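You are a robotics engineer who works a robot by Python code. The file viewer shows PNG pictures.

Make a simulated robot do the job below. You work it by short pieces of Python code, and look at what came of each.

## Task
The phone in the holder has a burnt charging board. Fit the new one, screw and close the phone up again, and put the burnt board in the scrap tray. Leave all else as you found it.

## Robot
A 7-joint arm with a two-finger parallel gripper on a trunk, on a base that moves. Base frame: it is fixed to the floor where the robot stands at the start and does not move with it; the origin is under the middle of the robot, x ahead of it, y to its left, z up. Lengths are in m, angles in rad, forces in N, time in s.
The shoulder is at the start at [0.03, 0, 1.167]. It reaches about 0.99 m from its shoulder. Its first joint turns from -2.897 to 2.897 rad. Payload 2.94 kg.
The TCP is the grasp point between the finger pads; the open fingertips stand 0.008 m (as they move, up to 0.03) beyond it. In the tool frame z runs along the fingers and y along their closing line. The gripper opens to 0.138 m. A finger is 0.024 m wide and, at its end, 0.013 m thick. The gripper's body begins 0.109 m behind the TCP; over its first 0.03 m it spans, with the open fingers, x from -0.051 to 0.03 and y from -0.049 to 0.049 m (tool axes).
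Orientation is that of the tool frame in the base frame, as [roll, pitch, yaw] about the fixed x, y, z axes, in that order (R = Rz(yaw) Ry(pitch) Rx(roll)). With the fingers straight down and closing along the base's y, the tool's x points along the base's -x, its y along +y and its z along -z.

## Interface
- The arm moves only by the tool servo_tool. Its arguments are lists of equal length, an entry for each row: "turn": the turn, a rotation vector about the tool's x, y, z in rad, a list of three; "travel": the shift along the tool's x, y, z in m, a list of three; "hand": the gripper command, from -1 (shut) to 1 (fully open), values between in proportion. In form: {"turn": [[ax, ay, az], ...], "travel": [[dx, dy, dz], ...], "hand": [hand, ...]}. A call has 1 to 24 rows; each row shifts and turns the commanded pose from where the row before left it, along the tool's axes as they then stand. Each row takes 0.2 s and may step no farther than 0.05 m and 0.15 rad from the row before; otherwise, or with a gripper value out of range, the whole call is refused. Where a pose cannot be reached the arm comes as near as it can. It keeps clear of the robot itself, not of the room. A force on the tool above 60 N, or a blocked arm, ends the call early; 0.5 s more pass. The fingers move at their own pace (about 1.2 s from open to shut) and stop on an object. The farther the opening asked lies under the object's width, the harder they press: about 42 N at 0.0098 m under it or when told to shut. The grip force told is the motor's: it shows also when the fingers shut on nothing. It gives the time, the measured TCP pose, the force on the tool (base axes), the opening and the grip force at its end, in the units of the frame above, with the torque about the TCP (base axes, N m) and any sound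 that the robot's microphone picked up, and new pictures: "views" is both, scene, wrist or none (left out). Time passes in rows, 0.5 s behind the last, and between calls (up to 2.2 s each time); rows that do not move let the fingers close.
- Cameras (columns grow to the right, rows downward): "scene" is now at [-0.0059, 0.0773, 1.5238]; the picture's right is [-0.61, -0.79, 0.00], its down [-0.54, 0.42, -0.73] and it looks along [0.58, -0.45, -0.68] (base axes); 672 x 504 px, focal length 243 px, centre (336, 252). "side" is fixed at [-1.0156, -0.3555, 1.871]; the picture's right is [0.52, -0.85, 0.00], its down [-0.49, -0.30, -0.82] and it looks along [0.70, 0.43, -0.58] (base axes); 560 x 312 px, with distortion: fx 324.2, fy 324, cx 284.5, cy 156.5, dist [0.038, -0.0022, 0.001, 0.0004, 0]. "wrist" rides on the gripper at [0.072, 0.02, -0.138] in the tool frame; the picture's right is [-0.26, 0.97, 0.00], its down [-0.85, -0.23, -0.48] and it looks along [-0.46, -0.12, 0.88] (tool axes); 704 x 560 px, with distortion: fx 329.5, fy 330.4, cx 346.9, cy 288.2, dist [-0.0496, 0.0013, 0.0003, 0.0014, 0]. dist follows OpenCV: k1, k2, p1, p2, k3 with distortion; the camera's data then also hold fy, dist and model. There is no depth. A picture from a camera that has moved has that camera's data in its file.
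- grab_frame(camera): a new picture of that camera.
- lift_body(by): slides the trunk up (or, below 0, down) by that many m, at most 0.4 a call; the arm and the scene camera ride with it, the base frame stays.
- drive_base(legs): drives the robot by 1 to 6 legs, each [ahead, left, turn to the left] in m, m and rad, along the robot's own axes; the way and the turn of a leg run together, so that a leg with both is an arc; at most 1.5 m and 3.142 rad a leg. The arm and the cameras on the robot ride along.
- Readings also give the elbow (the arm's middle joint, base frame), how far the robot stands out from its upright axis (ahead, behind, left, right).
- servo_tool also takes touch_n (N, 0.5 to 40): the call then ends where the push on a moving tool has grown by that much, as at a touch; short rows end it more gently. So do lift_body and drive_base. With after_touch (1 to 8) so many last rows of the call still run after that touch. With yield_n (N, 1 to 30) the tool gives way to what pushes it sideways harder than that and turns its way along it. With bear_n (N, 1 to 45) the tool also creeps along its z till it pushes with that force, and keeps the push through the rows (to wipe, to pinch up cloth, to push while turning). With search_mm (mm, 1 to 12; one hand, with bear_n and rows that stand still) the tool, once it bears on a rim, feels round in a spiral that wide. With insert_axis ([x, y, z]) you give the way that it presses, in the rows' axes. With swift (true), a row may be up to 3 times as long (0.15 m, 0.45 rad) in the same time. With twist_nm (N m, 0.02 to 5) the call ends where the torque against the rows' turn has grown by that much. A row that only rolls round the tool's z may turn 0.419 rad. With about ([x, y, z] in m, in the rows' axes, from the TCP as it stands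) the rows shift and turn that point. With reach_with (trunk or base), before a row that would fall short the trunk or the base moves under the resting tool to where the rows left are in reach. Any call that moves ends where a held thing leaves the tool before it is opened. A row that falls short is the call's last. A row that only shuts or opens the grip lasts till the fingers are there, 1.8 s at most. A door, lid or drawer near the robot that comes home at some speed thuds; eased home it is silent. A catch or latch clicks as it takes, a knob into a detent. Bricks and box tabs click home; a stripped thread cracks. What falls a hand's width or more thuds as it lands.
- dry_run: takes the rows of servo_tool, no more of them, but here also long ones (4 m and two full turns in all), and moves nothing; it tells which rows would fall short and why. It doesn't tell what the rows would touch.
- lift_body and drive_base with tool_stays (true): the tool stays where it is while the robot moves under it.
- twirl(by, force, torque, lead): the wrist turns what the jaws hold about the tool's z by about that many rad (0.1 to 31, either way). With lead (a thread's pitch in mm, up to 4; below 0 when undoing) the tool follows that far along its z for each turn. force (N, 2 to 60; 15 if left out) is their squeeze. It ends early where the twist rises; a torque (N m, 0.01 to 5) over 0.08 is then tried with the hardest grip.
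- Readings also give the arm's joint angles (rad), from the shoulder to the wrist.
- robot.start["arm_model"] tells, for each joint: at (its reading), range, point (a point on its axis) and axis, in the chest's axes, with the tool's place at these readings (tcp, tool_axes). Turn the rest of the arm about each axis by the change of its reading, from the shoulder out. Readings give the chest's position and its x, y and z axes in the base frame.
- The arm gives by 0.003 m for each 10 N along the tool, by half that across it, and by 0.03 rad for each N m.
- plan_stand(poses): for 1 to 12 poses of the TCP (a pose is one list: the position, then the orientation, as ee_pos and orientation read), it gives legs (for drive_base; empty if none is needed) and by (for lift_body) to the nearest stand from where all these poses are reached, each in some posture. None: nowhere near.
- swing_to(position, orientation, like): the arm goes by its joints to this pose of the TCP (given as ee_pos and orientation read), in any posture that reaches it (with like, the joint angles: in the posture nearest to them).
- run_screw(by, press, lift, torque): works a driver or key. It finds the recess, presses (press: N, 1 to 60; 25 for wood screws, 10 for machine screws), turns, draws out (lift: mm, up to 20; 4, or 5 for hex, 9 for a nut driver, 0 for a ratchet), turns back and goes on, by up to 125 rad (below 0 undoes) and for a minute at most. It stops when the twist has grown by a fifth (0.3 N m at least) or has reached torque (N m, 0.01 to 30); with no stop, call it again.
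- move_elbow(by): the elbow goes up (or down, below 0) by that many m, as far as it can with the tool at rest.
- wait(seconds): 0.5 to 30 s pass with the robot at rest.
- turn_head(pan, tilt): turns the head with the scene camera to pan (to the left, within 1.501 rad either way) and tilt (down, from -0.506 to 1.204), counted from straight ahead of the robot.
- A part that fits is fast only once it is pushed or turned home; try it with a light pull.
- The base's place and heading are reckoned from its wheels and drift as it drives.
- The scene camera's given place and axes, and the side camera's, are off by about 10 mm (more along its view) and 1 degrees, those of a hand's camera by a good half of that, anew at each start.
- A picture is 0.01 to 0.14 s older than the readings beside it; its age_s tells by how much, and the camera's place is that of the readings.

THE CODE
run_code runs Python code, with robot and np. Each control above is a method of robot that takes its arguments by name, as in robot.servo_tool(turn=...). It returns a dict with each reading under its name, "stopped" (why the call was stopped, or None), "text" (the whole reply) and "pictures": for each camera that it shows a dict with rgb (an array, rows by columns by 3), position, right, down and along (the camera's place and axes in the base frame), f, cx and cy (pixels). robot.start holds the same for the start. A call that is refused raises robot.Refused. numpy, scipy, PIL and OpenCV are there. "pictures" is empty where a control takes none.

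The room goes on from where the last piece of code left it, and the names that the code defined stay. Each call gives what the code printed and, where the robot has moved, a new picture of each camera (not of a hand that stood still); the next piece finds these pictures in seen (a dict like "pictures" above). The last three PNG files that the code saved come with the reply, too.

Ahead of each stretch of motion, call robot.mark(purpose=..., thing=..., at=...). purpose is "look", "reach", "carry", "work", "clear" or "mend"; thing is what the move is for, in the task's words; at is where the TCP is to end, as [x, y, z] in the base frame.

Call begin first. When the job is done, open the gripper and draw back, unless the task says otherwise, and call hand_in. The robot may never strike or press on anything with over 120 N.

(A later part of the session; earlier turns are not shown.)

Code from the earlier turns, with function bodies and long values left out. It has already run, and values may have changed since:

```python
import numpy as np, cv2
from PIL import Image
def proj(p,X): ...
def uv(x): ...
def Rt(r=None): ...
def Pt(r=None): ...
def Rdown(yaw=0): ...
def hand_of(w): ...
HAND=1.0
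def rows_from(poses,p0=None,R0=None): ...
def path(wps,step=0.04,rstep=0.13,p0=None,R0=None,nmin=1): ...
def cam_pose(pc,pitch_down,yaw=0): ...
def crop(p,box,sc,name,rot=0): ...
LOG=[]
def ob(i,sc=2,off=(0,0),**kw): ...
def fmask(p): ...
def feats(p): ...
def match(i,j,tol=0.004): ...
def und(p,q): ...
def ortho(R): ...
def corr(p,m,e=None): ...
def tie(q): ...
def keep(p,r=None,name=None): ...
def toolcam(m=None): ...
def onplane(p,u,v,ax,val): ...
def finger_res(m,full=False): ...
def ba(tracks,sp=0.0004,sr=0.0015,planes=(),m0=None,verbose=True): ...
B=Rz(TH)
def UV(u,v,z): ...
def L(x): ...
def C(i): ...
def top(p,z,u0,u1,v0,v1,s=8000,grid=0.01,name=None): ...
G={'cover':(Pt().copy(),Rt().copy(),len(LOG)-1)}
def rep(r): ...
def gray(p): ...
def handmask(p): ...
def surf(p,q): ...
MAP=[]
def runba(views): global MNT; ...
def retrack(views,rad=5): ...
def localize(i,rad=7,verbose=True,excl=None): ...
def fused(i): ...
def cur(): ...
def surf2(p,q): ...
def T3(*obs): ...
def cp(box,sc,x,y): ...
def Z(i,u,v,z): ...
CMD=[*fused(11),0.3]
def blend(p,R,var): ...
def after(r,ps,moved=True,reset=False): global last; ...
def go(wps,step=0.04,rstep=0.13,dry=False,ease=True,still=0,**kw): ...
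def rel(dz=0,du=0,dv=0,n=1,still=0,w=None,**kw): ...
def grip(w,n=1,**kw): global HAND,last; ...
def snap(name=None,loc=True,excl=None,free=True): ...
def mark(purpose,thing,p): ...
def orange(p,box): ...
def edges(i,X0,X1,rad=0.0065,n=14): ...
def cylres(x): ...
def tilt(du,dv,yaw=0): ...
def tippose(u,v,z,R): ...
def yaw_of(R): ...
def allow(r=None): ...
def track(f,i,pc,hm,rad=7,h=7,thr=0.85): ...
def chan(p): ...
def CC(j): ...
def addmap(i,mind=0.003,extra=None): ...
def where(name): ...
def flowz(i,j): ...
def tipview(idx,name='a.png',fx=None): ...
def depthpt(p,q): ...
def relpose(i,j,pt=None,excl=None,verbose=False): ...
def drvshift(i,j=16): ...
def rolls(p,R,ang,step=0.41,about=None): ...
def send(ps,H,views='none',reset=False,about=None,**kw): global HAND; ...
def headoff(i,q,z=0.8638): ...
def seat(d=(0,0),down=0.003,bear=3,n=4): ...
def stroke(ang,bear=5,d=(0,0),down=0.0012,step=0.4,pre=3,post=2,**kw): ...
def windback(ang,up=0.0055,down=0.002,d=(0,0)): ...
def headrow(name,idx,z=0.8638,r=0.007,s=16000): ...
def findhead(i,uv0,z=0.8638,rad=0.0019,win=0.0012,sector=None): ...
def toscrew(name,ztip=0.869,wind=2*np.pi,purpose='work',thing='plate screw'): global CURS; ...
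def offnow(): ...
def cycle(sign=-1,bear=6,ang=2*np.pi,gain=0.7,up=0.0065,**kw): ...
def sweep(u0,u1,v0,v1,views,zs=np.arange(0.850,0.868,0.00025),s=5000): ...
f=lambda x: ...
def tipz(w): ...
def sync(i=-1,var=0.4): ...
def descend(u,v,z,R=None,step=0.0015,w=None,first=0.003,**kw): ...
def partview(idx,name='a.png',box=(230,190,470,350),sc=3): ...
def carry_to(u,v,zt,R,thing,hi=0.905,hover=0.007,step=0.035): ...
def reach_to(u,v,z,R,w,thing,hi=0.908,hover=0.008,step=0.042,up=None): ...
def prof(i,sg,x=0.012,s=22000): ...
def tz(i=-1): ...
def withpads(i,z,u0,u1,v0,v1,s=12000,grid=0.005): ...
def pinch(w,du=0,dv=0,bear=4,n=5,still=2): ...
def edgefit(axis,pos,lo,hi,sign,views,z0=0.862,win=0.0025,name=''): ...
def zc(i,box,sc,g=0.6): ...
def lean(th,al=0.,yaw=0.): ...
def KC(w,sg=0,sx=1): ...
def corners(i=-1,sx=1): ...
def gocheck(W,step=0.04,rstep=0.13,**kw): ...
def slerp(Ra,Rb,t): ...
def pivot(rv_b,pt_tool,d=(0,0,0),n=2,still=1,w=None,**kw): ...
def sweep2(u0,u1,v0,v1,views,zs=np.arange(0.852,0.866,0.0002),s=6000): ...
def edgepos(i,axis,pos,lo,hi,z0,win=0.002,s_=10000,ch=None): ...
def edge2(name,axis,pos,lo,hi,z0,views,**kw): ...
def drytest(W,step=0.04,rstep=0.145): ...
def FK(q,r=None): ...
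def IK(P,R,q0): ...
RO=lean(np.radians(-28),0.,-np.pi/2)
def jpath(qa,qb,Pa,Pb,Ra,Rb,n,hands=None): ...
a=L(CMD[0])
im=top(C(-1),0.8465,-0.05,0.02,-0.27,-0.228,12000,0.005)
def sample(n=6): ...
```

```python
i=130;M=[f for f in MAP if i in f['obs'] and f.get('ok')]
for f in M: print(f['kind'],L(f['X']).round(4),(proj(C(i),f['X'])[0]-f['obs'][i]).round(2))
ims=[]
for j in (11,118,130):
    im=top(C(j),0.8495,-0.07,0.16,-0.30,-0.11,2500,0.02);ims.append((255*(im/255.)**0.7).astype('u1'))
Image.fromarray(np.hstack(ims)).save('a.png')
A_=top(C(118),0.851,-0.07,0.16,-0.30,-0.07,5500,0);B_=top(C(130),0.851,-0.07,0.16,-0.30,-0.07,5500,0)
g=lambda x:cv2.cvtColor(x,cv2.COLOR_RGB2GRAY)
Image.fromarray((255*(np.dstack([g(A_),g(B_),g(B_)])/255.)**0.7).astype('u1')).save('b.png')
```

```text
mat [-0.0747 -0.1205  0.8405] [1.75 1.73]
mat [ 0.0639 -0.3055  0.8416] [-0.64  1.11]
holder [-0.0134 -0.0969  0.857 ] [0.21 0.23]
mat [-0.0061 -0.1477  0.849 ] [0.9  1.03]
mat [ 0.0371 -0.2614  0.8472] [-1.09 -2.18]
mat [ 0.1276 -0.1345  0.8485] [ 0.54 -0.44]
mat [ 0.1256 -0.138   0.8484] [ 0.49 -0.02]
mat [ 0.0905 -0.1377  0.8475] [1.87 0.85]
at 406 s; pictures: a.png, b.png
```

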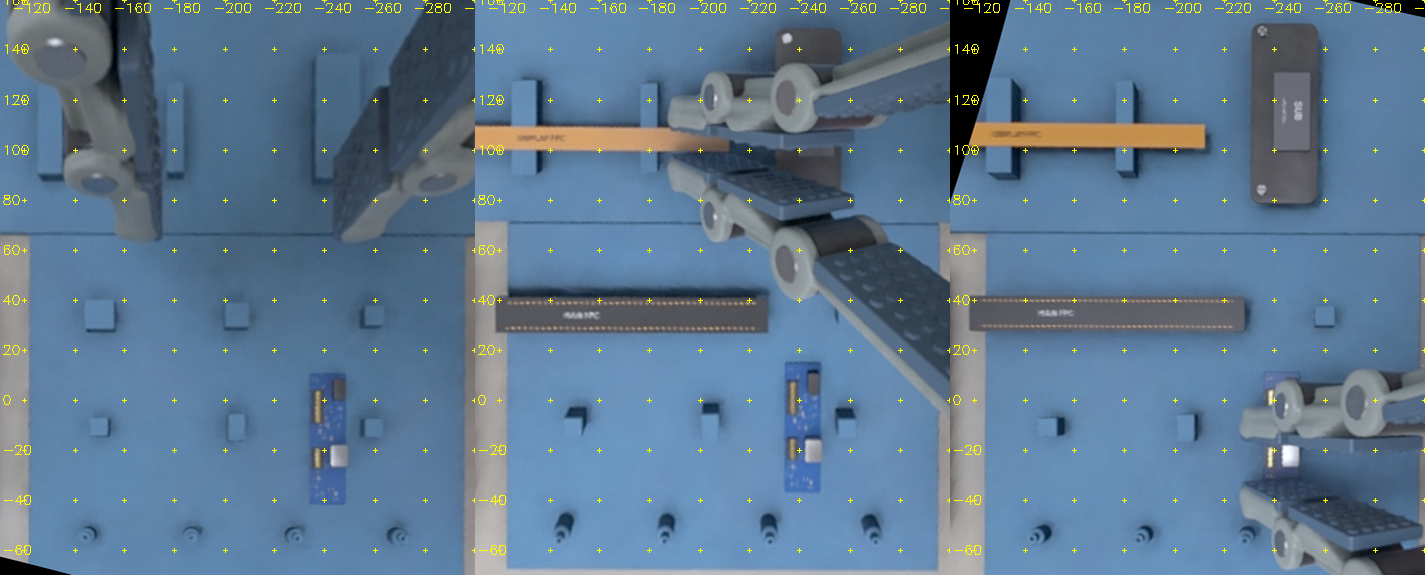

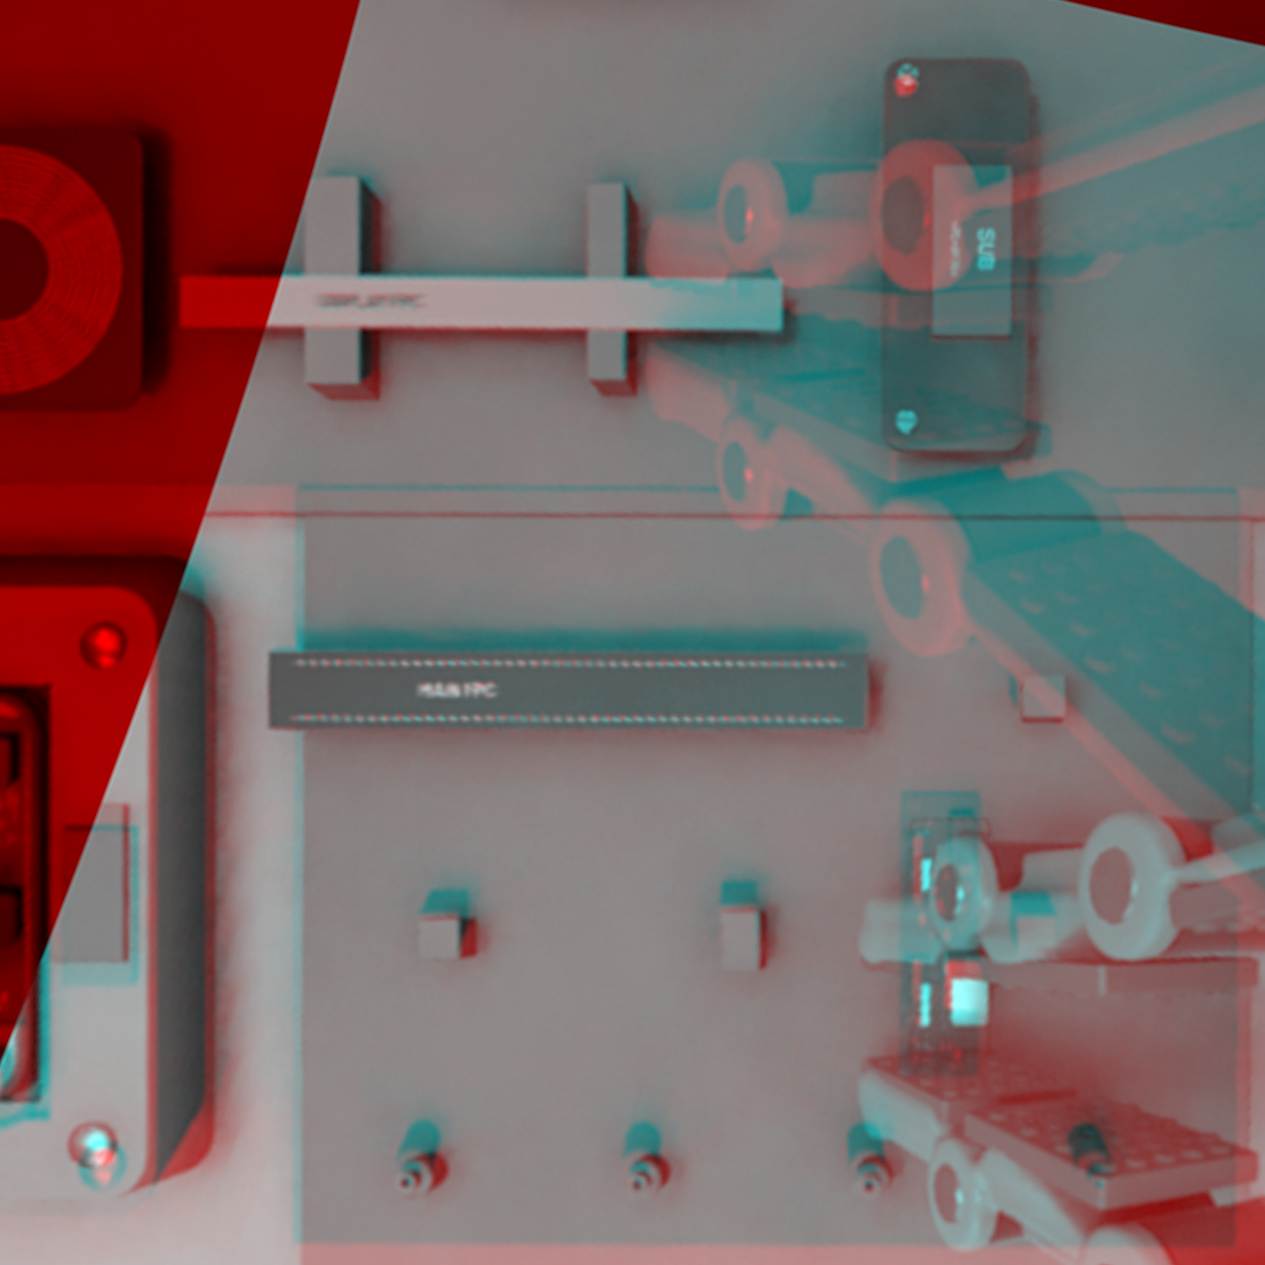

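```python
def ascam(j,i):
    """picture j as if taken from the camera pose of picture i"""
    c=dict(C(i));c['rgb']=LOG[j]['rgb'];return c
def prof(c,z,u0,u1,v0,v1,ch,s=20000):
    im=top(c,z,u0,u1,v0,v1,s,0).astype('f4')@np.array(ch,float);return u1-(np.arange(im.shape[0])+.5)/s,im.mean(1)
def cross(x,y,lo,hi):
    m=(x>lo)&(x<hi);g=np.abs(np.gradient(y[m]));w=np.clip(g-0.4*g.max(),0,None);return (w@x[m])/w.sum()
ims=[]
for j in (121,122,128,130):
    c=ascam(j,121);im=top(c,0.8583,-0.012,0.040,-0.085,-0.060,14000,0.005);ims.append((255*(im/255.)**0.7).astype('u1'))
Image.fromarray(np.hstack(ims)).save('a.png')
for j,dv in ((121,0),(122,0),(128,0.0005),(129,0.0005),(130,0.0005)):
    c=ascam(j,121);x,y=prof(c,0.8588,-0.012,0.04,-0.0685+dv,-0.0672+dv,[1,1,-1])
    a_=cross(x,y,-0.009,-0.003);b_=cross(x,y,0.023,0.029);x,y=prof(c,0.8577,-0.012,0.04,-0.072+dv,-0.067+dv,[1,0,0] if j<125 else [1,-1,0]);print(j,round(a_*1000,2),round(b_*1000,2),round((b_-a_)*1000,2),round(cross(x,y,0.031,0.036)*1000,2))
```

```text
121 -5.53 25.54 31.07 34.04
122 -6.75 24.29 31.04 33.52
128 -5.6 25.48 31.07 33.04
129 -5.59 25.48 31.07 32.89
130 -5.68 25.35 31.02 32.95
at 406 s; pictures: a.png
```

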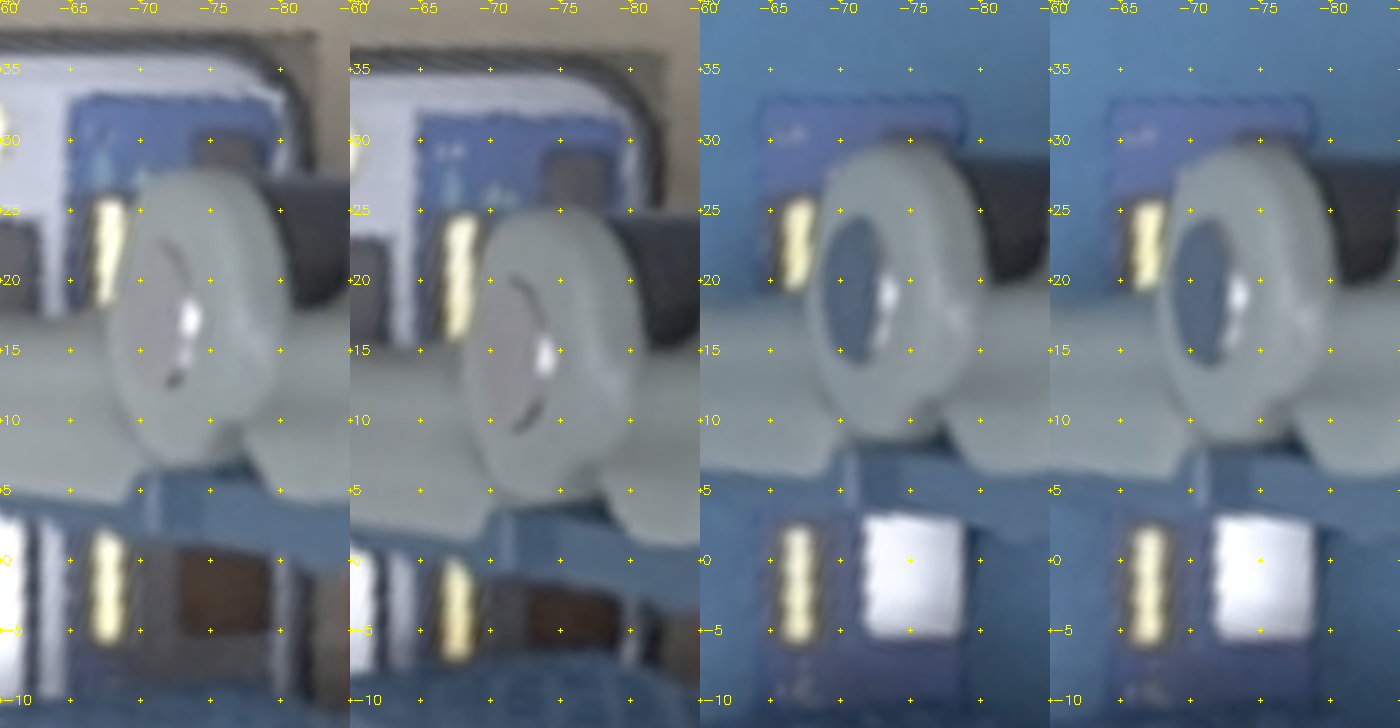

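```python
mark('reach','new charging board',CMD[0])
P1=CMD[0]+B@np.array([0.0005,0.0006,0.0017])
r=send([(P1,CMD[1])]*4,[HAND,hand_of(0.0115)]+[hand_of(0.0050)]*2)
snap('new grip');print(corners(-1,-1))
ims=[]
for j in (122,-1):
    c=ascam(j,122);im=top(c,0.8583,-0.012,0.040,-0.085,-0.060,16000,0.005);ims.append((255*(im/255.)**0.7).astype('u1'))
Image.fromarray(np.hstack(ims)).save('a.png')
```

```text
t 407.2 stop: None | uvz [-0.0237 -0.2498  0.8738] rot [ -0.38  28.07 -90.17] F [-0.1 -0.2  0.3] T [0.01 0.01 0.01] w 0.0094 ff 16.2
   > mean force: [0.19, -0.17, 0.55]
   meas-cmd mm [-0.21  0.46 -2.56]
snap 131 new grip
  loc n=8 med 1.09 TCP [-0.0227 -0.2497  0.8749] d(mm) [0.99 0.11 1.07] rot [ -0.2   28.1  -90.13]
   fused-cmd mm [ 0.87  0.37 -0.38]
[array([-0.0275, -0.2474,  0.845 ]), array([-0.0181, -0.2474,  0.845 ])]
at 407 s; pictures: scene, wrist, side, a.png
```

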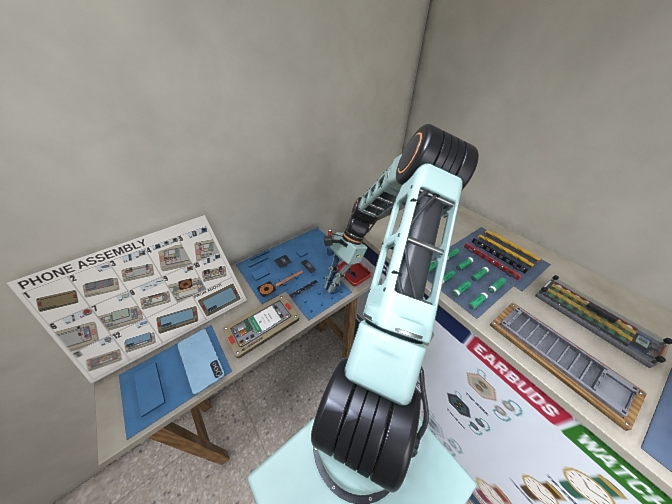

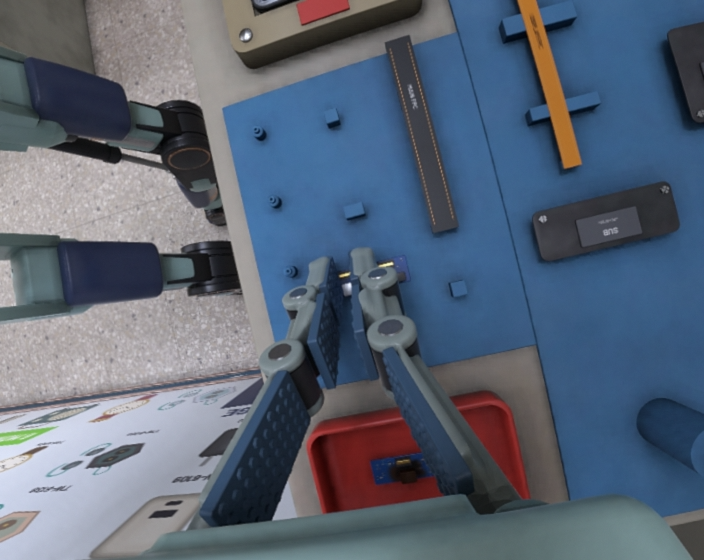

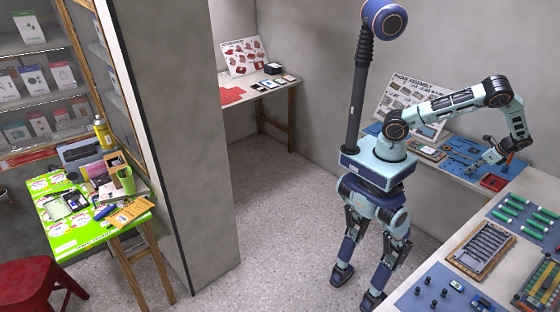

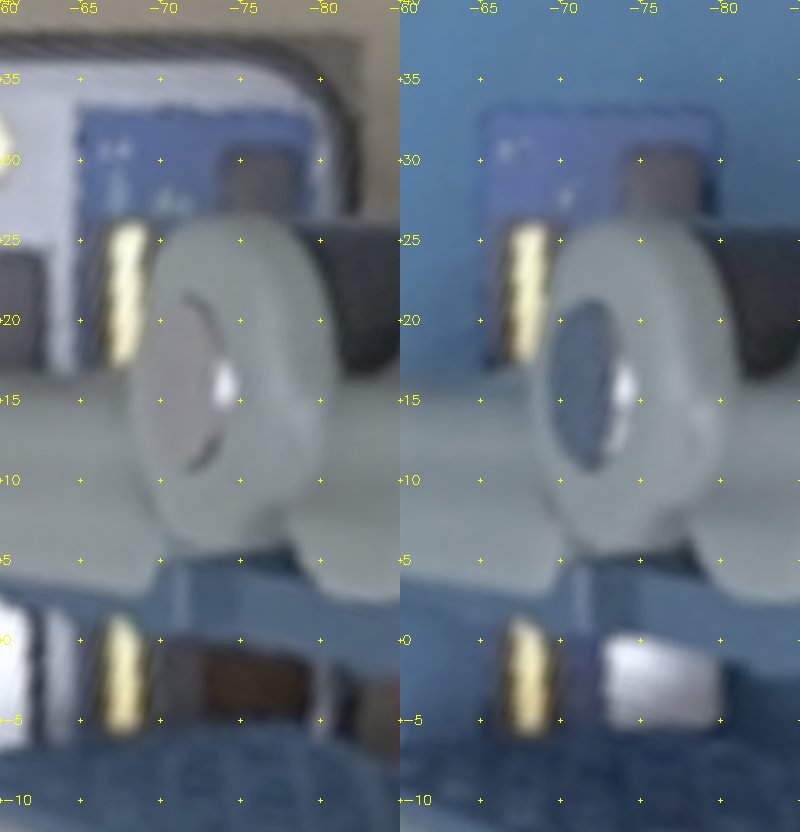

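```python
for j in (122,131):
    c=ascam(j,122);x,y=prof(c,0.8588,-0.012,0.04,-0.0685,-0.0672,[1,1,-1]);a_=cross(x,y,-0.009,-0.003);b_=cross(x,y,0.023,0.029);print(j,round(a_*1000,2),round(b_*1000,2),round((b_-a_)*1000,2))
sync();a=L(CMD[0]);R0=CMD[1].copy();Pb,Rb=G['board'][0];b=L(Pb)
mark('carry','new charging board',Pb)
W=[(UV(a[0],a[1],a[2]+0.004),R0),(UV(a[0],a[1]+0.002,a[2]+0.018),R0),(UV(a[0]+0.003,a[1]+0.025,0.902),R0),(UV(b[0],b[1]-0.012,0.904),Rb),(UV(b[0],b[1],b[2]+0.010),Rb,None,0.01),(UV(b[0],b[1],b[2]+0.005),Rb,None,0.0017)]
r=gocheck(W,step=0.035)
snap('new over seat');print(corners(-1,-1),relpose(122,-1,pt=KC(0.0093,0,-1),verbose=True))
ims=[]
for j in (122,-1):
    c=ascam(j,122);im=top(c,0.8583,-0.012,0.040,-0.085,-0.060,16000,0.005);ims.append((255*(im/255.)**0.7).astype('u1'))
Image.fromarray(np.hstack(ims)).save('a.png')
```

```text
122 -5.38 25.7 31.08
131 -5.48 25.67 31.15
t 409.9 stop: None | uvz [-0.0019 -0.0809  0.8934] rot [ -0.03  28.19 -89.54] F [0.4 0.4 1.2] T [-0.03  0.    0.01] w 0.0094 ff 16.3
   meas-cmd mm [-1.48 -1.    0.03]
snap 132 new over seat
  loc n=34 med 0.10 TCP [-0.0016 -0.0798  0.8935] d(mm) [0.37 1.14 0.06] rot [ -0.07  28.22 -89.62]
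   fused-cmd mm [-0.56  0.52  0.08]
n 167 med 0.067 drot [ 0.166 -0.16   0.096]
[array([-0.0063, -0.0774,  0.8636]), array([ 0.0031, -0.0773,  0.8636])] [-1.12  0.26  5.14]
at 410 s; pictures: scene, wrist, side, a.png
```

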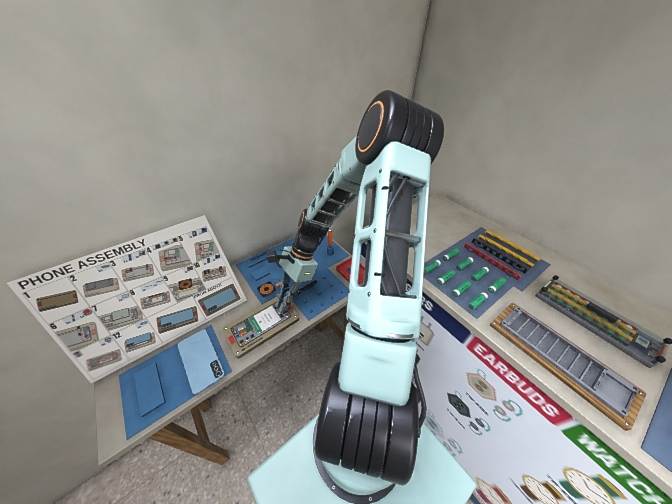

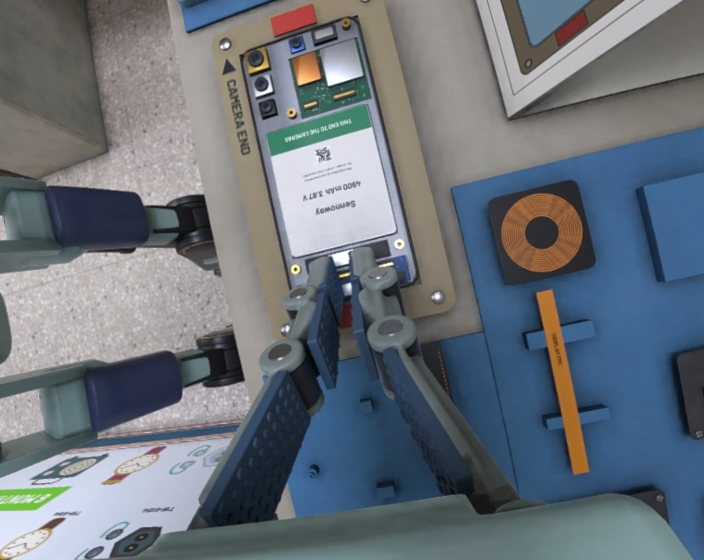

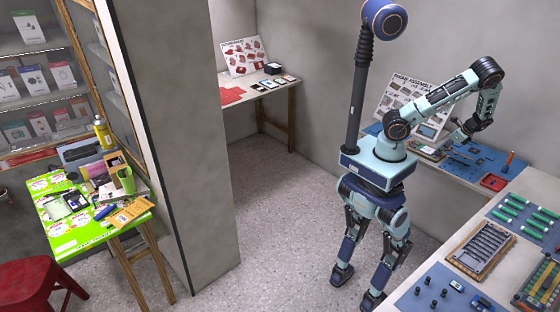

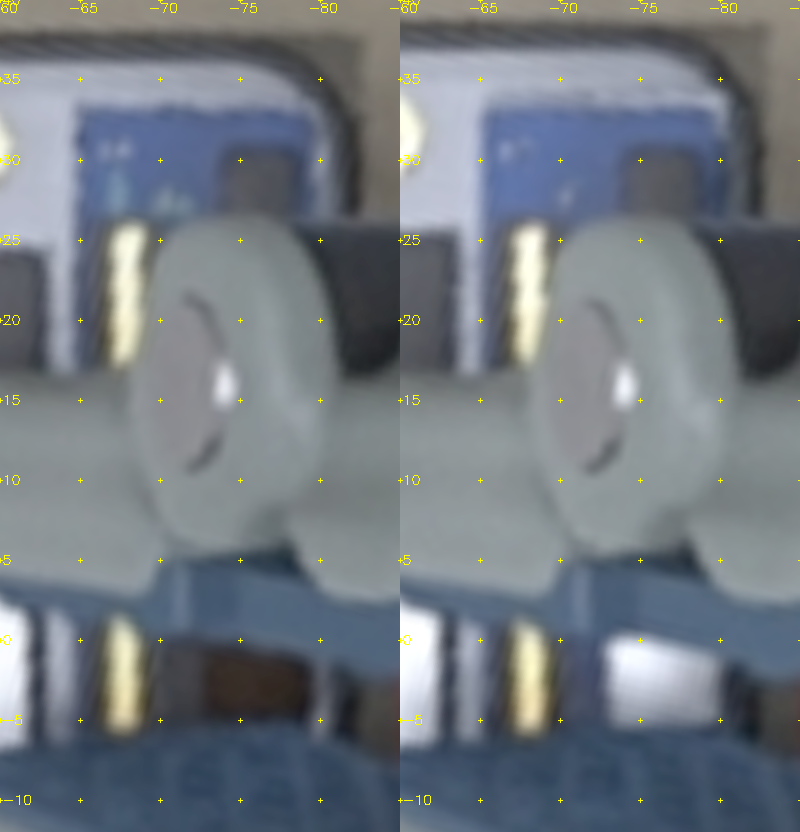

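```python
def cen_v(c,z,u0,u1,v0,v1,s=20000):
    im=top(c,z,u0,u1,v0,v1,s,0).astype('f4');y=(im@np.array([1,1,-1.])).mean(0);x=v1-(np.arange(len(y))+.5)/s;w=np.clip(y-(y.min()+y.max())/2,0,None);return (w@x)/w.sum()
def boardoff(j):
    o=[]
    for k in (122,j):
        c=ascam(k,122);x,y=prof(c,0.8588,-0.012,0.04,-0.0685,-0.0672,[1,1,-1])
        o.append([cross(x,y,-0.009,-0.003),cross(x,y,0.023,0.029),cen_v(c,0.8588,-0.005,-0.001,-0.0705,-0.0655),cen_v(c,0.8588,0.022,0.025,-0.0703,-0.0655)])
    return ((np.array(o[1])-o[0])*1000).round(2)
print(boardoff(-1))
r=rel(dz=-0.0025,du=0.0009,n=3)
snap('new near seat');print(relpose(122,-1,pt=KC(0.0093,0,-1),verbose=True),boardoff(-1))
```

```text
[-0.11 -0.   -0.39 -0.18]
t 410.7 stop: None | uvz [-0.0013 -0.0798  0.8908] rot [ -0.03  28.19 -89.54] F [ 1.3 -0.8  0.4] T [0.02 0.02 0.01] w 0.0094 ff 15.8
   meas-cmd mm [-1.23  0.5  -0.08]
snap 133 new near seat
  loc n=33 med 0.10 TCP [-0.0013 -0.08    0.8911] d(mm) [ 0.01 -0.2   0.28] rot [ -0.04  28.19 -89.61]
   fused-cmd mm [-0.87  0.16  0.22]
n 167 med 0.05 drot [ 0.159 -0.205  0.077]
[-0.91  0.    2.7 ] [-0.11  0.01 -0.38 -0.18]
at 411 s; pictures: scene, wrist, side
```

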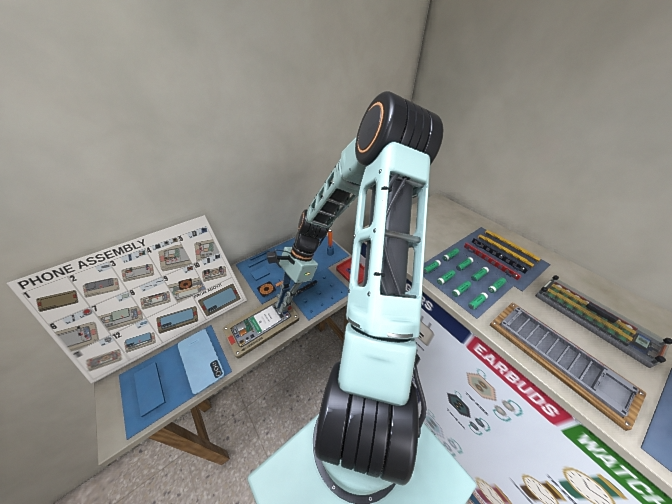

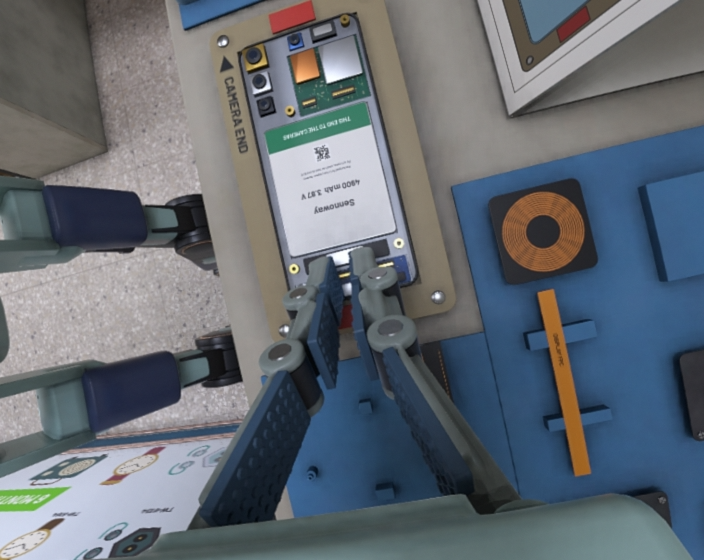

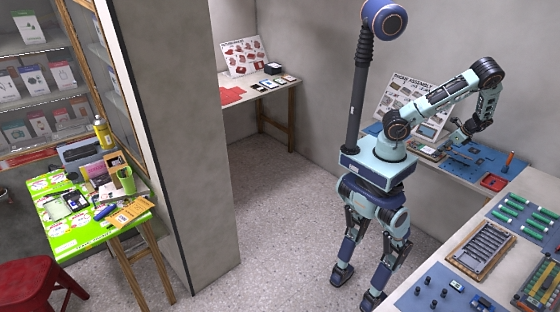

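```python
r=pivot([0,0,-0.006],KC(0.0093,0,-1),d=(0.0009,0.0003,-0.0007),n=2,still=0)
snap('new near seat 2');print(relpose(122,-1,pt=KC(0.0093,0,-1),verbose=True),boardoff(-1))
```

```text
t 411.4 stop: None | uvz [ 0.0002 -0.0804  0.8892] rot [ -0.09  28.25 -90.11] F [ 0.3 -0.2  0. ] T [-0.05  0.02  0.01] w 0.0094 ff 16.1
   meas-cmd mm [-0.19 -0.62 -0.96]
snap 134 new near seat 2
  loc n=33 med 0.12 TCP [ 0.0001 -0.0798  0.8898] d(mm) [-0.13  0.68  0.64] rot [ -0.01  28.26 -89.9 ]
   fused-cmd mm [-0.28  0.21 -0.09]
n 167 med 0.05 drot [ 0.141 -0.165 -0.161]
[0.69 0.21 1.75] [-0.12  0.   -0.39 -0.18]
at 411 s; pictures: scene, wrist, side
```

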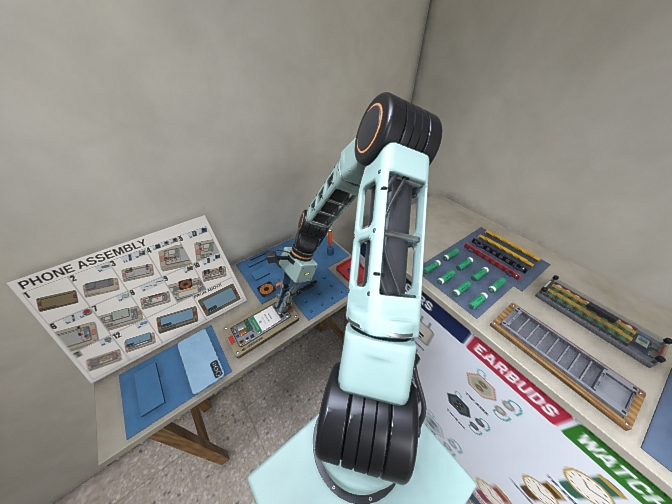

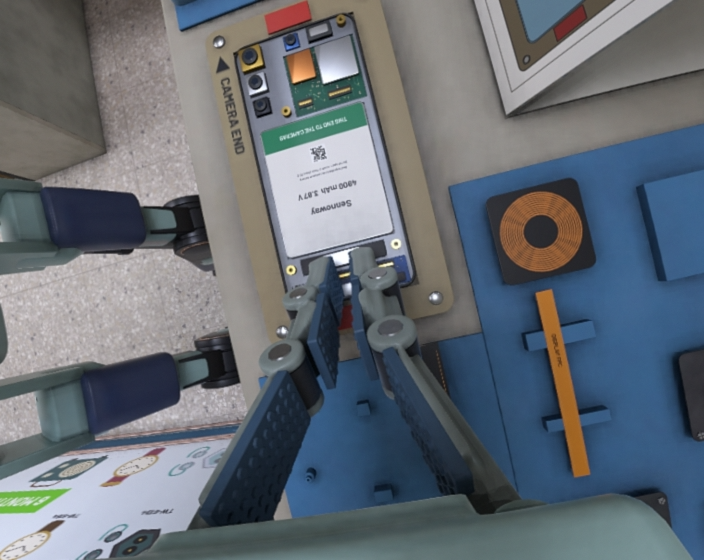

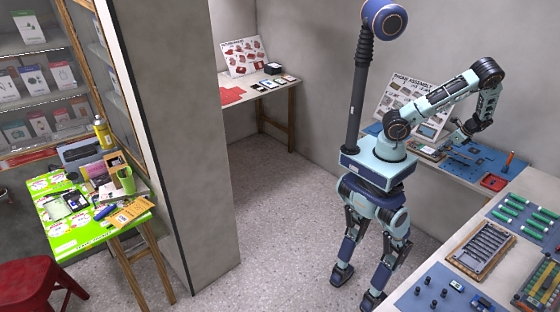

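```python
a=L(CMD[0])
r=descend(a[0]-0.0005,a[1],a[2]-0.0036,step=0.0005,first=0.0005,touch_n=3)
snap('new down');print(relpose(122,-1,pt=KC(0.0093,0,-1),verbose=True),boardoff(-1))
ims=[]
for j in (122,-1):
    im=top(C(j),0.8583,-0.012,0.040,-0.085,-0.060,16000,0.005);ims.append((255*(im/255.)**0.7).astype('u1'))
Image.fromarray(np.hstack(ims)).save('a.png')
```

```text
t 413.1 stop: stopped in row 6: the force on the tool changed by as much as was asked; the commanded pose now lies on the row's line, as far along as the tool got | uvz [-0.0015 -0.0801  0.8873] rot [ -0.21  28.25 -90.11] F [-1.1 -0.5  0. ] T [-0.03  0.01 -0.01] w 0.0094 ff 17.0
   > heard: snap
snap 135 new down
  loc n=33 med 0.13 TCP [-0.0005 -0.0796  0.8878] d(mm) [1.06 0.58 0.45] rot [ -0.13  28.23 -90.17]
   fused-cmd mm [-0.35  0.41  0.45]
n 167 med 0.036 drot [ 0.126 -0.101 -0.421]
[-0.01  0.39 -0.36] [-0.14 -0.02 -0.41 -0.18]
at 413 s; pictures: scene, wrist, side, a.png
```

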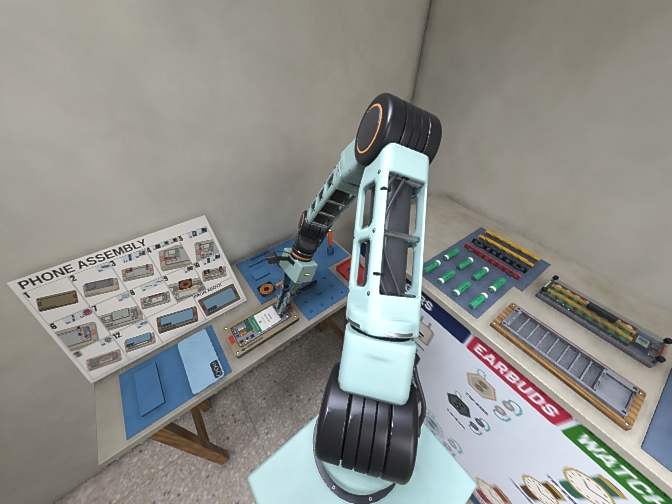

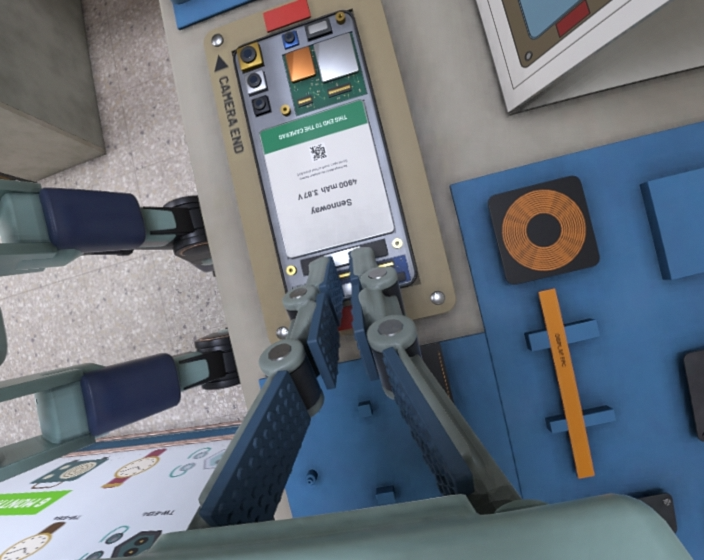

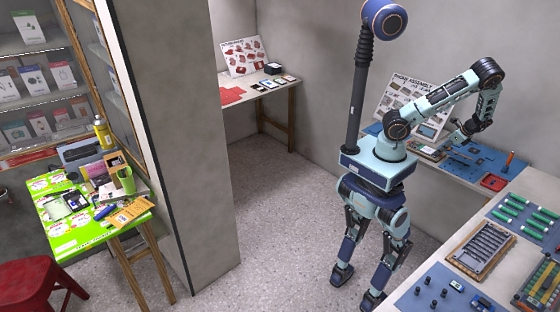

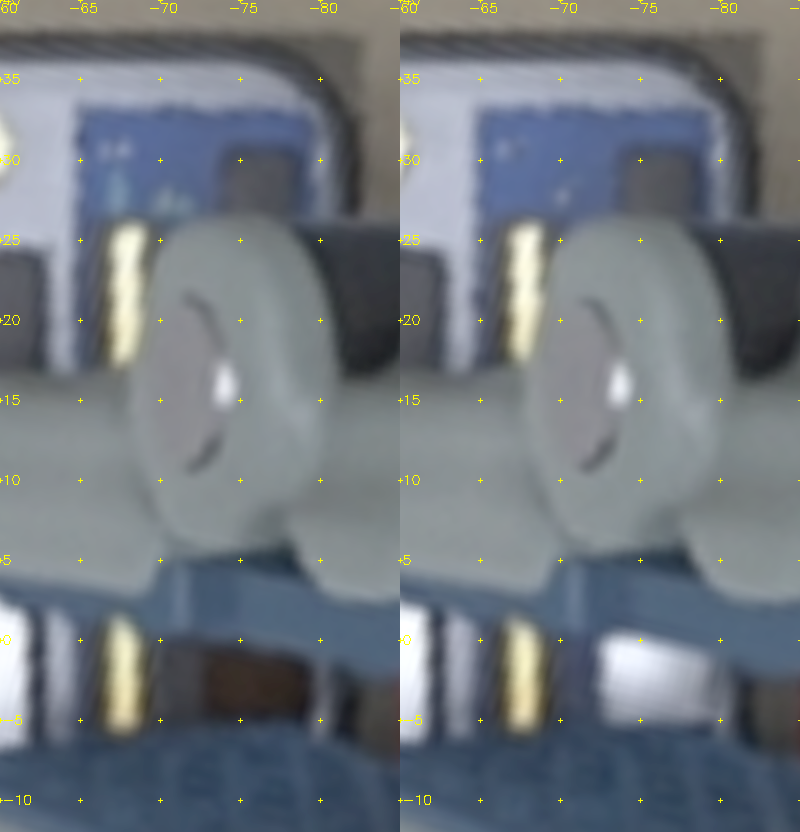

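```python
mark('work','new charging board',CMD[0]+[0,0,0.0004])
r=rel(dz=0.0004,n=1,still=3)
snap('new pull');print(relpose(-2,-1,pt=KC(0.0093,0,-1)))
```

```text
t 414.0 stop: None | uvz [-0.0012 -0.0802  0.889 ] rot [ -0.21  28.13 -90.11] F [ 0.  -1.   0.6] T [-0.04 -0.01  0.  ] w 0.0094 ff 16.2
   > mean force: [-1.2, -0.99, -0.55]
   > heard: pop
   meas-cmd mm [-1.07 -0.27  1.3 ]
snap 136 new pull
  loc n=33 med 0.11 TCP [-0.0001 -0.0792  0.8891] d(mm) [1.12 1.01 0.07] rot [ -0.13  28.13 -90.18]
   fused-cmd mm [0.44 0.84 0.89]
[0.38 0.33 1.12]
at 414 s; pictures: scene, wrist, side
```

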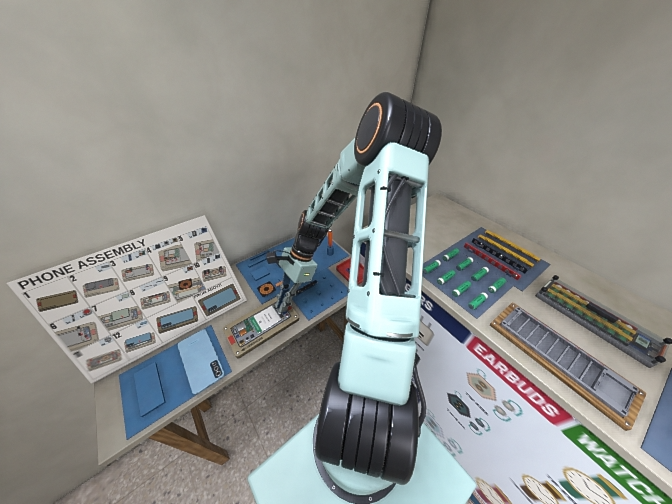

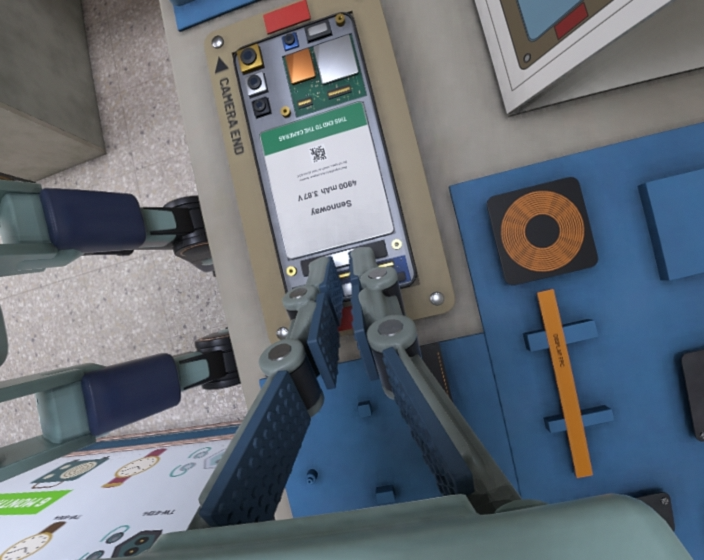

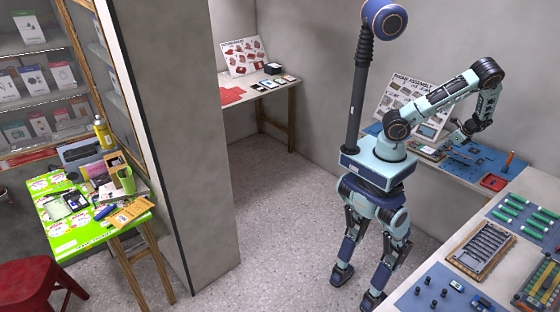

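```python
mark('mend','new charging board',G['board'][0][0])
P0=CMD[0].copy();R_=CMD[1]
r=send([(P0+[0,0,0.002],R_),(P0+[0,0,0.0045],R_),(P0+[0,0,0.0035],R_),(P0+[0,0,0.0025],R_)],[HAND]*4)
snap('new up');print(relpose(135,-1,pt=KC(0.0093,0,-1),verbose=True),boardoff(-1))
```

```text
t 415.1 stop: None | uvz [-0.0006 -0.0799  0.8923] rot [ -0.09  28.25 -90.11] F [-0.7 -0.  -0.1] T [ 0.04 -0.01  0.01] w 0.0094 ff 15.7
   meas-cmd mm [-0.07  0.22  1.63]
snap 137 new up
  loc n=34 med 0.10 TCP [ 0.0005 -0.0792  0.892 ] d(mm) [ 1.03  0.7  -0.27] rot [ -0.05  28.2  -90.12]
   fused-cmd mm [0.98 0.86 0.89]
n 166 med 0.064 drot [ 0.016 -0.088  0.015]
[0.92 0.44 4.09] [-0.15 -0.   -0.42 -0.24]
at 415 s; pictures: scene, wrist, side
```

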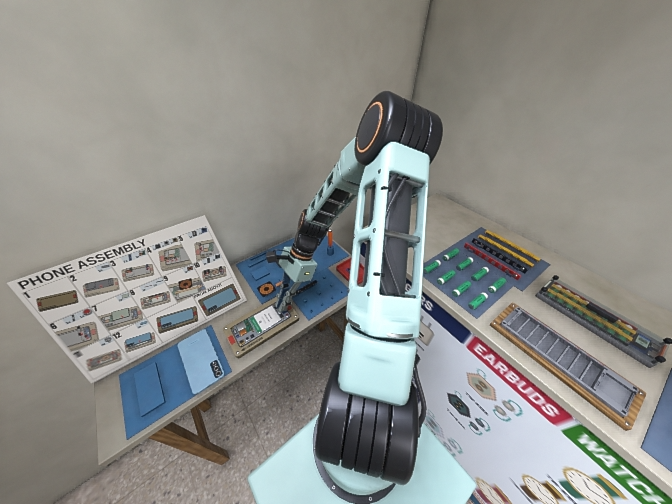

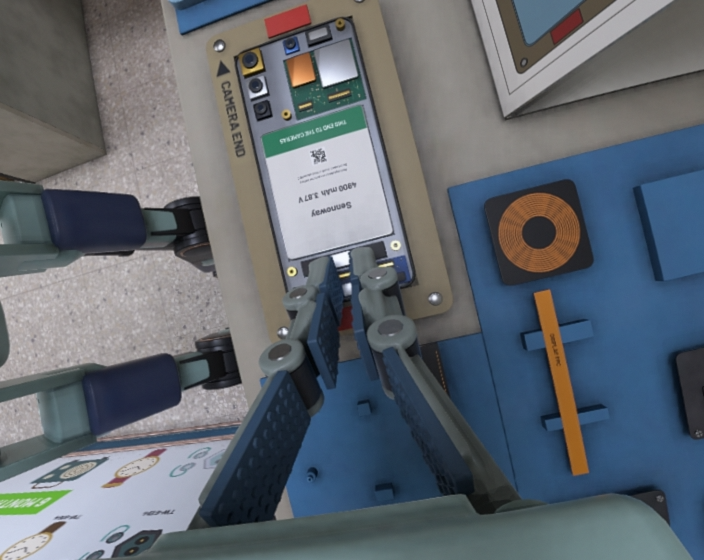

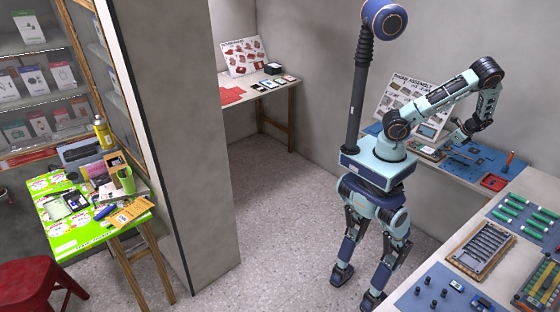

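```python
r=rel(dz=-0.0018,du=-0.0006,dv=-0.0003,n=3)
snap('new near again');e=relpose(135,-1,pt=KC(0.0093,0,-1),verbose=True);print(e)
```

```text
t 415.9 stop: None | uvz [-0.0014 -0.0797  0.8888] rot [ -0.09  28.25 -90.11] F [-0.1 -0.4 -0.1] T [-0.05 -0.01 -0.03] w 0.0094 ff 15.7
   meas-cmd mm [-0.33  0.61 -0.54]
snap 138 new near again
  loc n=33 med 0.10 TCP [-0.0007 -0.0796  0.8893] d(mm) [0.71 0.15 0.54] rot [ -0.02  28.27 -90.12]
   fused-cmd mm [0.46 0.61 0.13]
n 166 med 0.048 drot [ 0.04  -0.066  0.003]
[-0.21 -0.01  1.62]
at 416 s; pictures: scene, wrist, side
```

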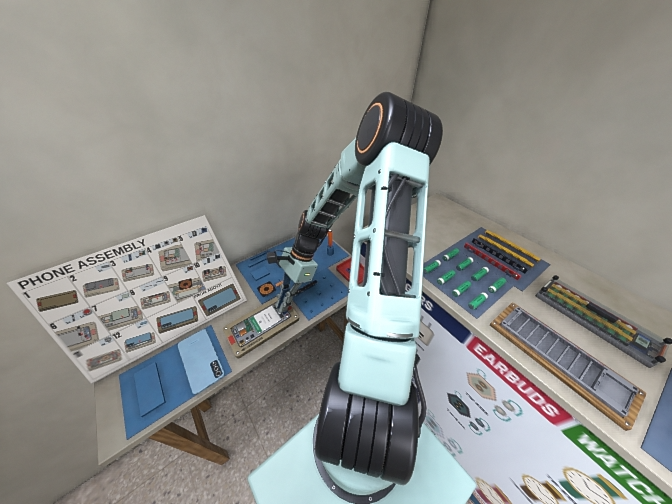

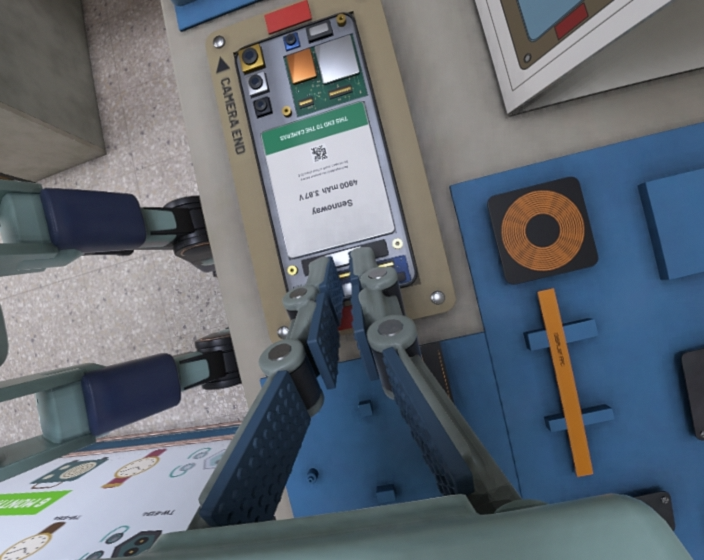

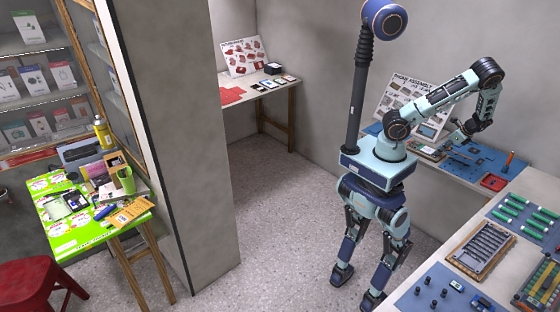

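```python
mark('work','new charging board',G['board'][0][0])
r=rel(dz=-0.0032,du=0.0002,n=5,still=2)
snap('new pressed');e=relpose(135,-1,pt=KC(0.0093,0,-1),verbose=True);print(e,boardoff(-1))
```

```text
t 417.4 stop: None | uvz [-0.0016 -0.0794  0.8884] rot [  0.21  28.3  -89.88] F [1.  0.1 5.8] T [ 0.06 -0.03  0.  ] w 0.0094 ff 16.1
   > mean force: [0.57, -0.8, 5.72]
   > heard: snap
snap 139 new pressed
  loc n=34 med 0.12 TCP [-0.0006 -0.0796  0.888 ] d(mm) [ 1.04 -0.13 -0.39] rot [  0.12  28.19 -90.09]
   fused-cmd mm [0.41 0.59 2.  ]
n 166 med 0.023 drot [ 0.051 -0.221 -0.034]
[-0.02  0.02 -0.06] [-0.14 -0.   -0.42 -0.23]
at 417 s; pictures: scene, wrist, side
```

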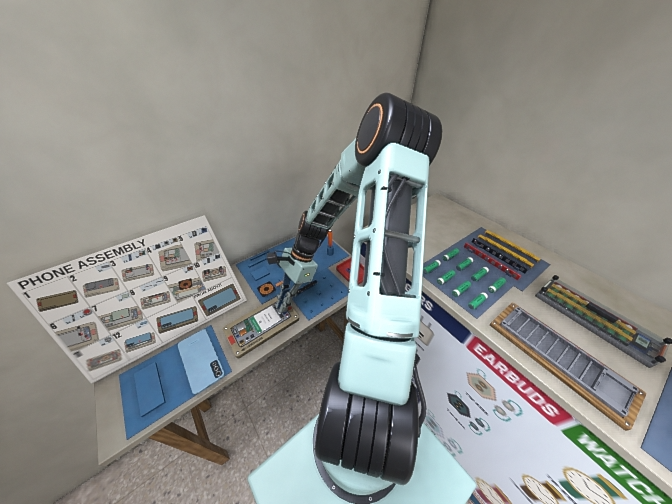

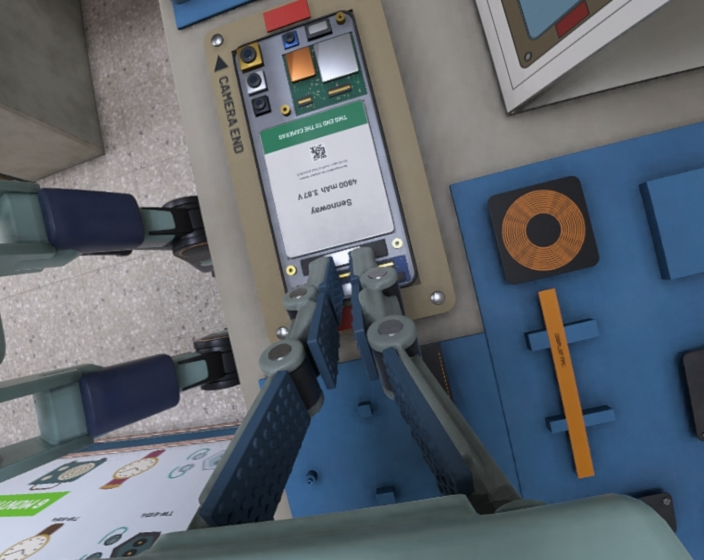

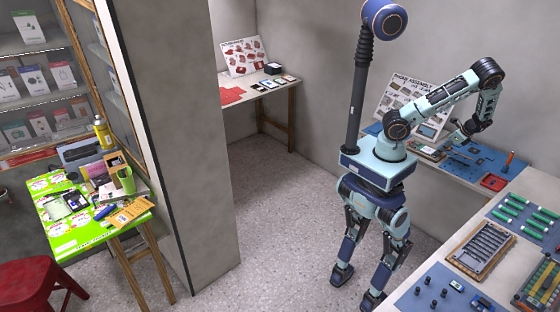

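```python
mark('clear','new charging board',CMD[0]+[0,0,0.015])
P1=CMD[0]+[0,0,0.0005];r=send([(P1,CMD[1])]*2,[hand_of(0.0135)]*2)
snap('new released');print(relpose(135,-1,pt=KC(0.0093,0,-1)))
sync();a=L(CMD[0]);R0=CMD[1].copy();Po,Ro=fused(119);b=L(Po)
W=[(UV(a[0],a[1],a[2]+0.005),R0),(UV(a[0],a[1],a[2]+0.013),R0),(UV(a[0]+0.012,a[1]-0.015,0.905),R0,hand_of(0.017)),(UV(b[0]-0.008,b[1]+0.01,0.899),Ro),(UV(b[0],b[1],b[2]+0.010),Ro,None,0.01),(UV(b[0],b[1],b[2]+0.005),Ro,None,0.002)]
mark('reach','orange flex cable',Po);r=gocheck(W,step=0.04)
snap('over orange rest');print(corners(-1,-1),relpose(119,-1,pt=KC(0.0094,0,-1),verbose=True))
im=top(C(-1),0.858,-0.045,0.045,-0.09,-0.04,10000,0.005);im2=top(C(117),0.858,-0.045,0.045,-0.09,-0.04,10000,0.005);Image.fromarray((255*(np.hstack([im2,im])/255.)**0.7).astype('u1')).save('a.png')
```

```text
t 418.6 stop: None | uvz [-0.0016 -0.0795  0.8885] rot [ -0.03  28.19 -90.06] F [-0.4  0.5  3.3] T [0.03 0.02 0.05] w 0.0131 ff 0.1
snap 140 new released
  loc n=33 med 0.11 TCP [-0.0006 -0.0796  0.8881] d(mm) [ 1.03 -0.05 -0.36] rot [ -0.03  28.19 -90.12]
   fused-cmd mm [0.42 0.57 1.63]
[-0.07 -0.02  0.04]
t 421.5 stop: None | uvz [ 0.1057 -0.2101  0.8821] rot [ -0.32  28.02 -90.  ] F [ 0.2  0.4 -0.2] T [-0.02 -0.03  0.  ] w 0.0173 ff 0.1
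   meas-cmd mm [ 1.31  1.98 -0.35]
snap 141 over orange rest
  loc n=12 med 0.61 TCP [ 0.1056 -0.211   0.8824] d(mm) [-0.08 -0.88  0.28] rot [ -0.31  27.98 -89.91]
   fused-cmd mm [0.74 0.35 0.07]
n 209 med 0.141 drot [-0.085  0.053  0.282]
[array([ 0.0968, -0.2083,  0.8517]), array([ 0.1141, -0.2082,  0.8517])] [0.62 0.9  4.95]
at 421 s; pictures: scene, wrist, side, a.png
```

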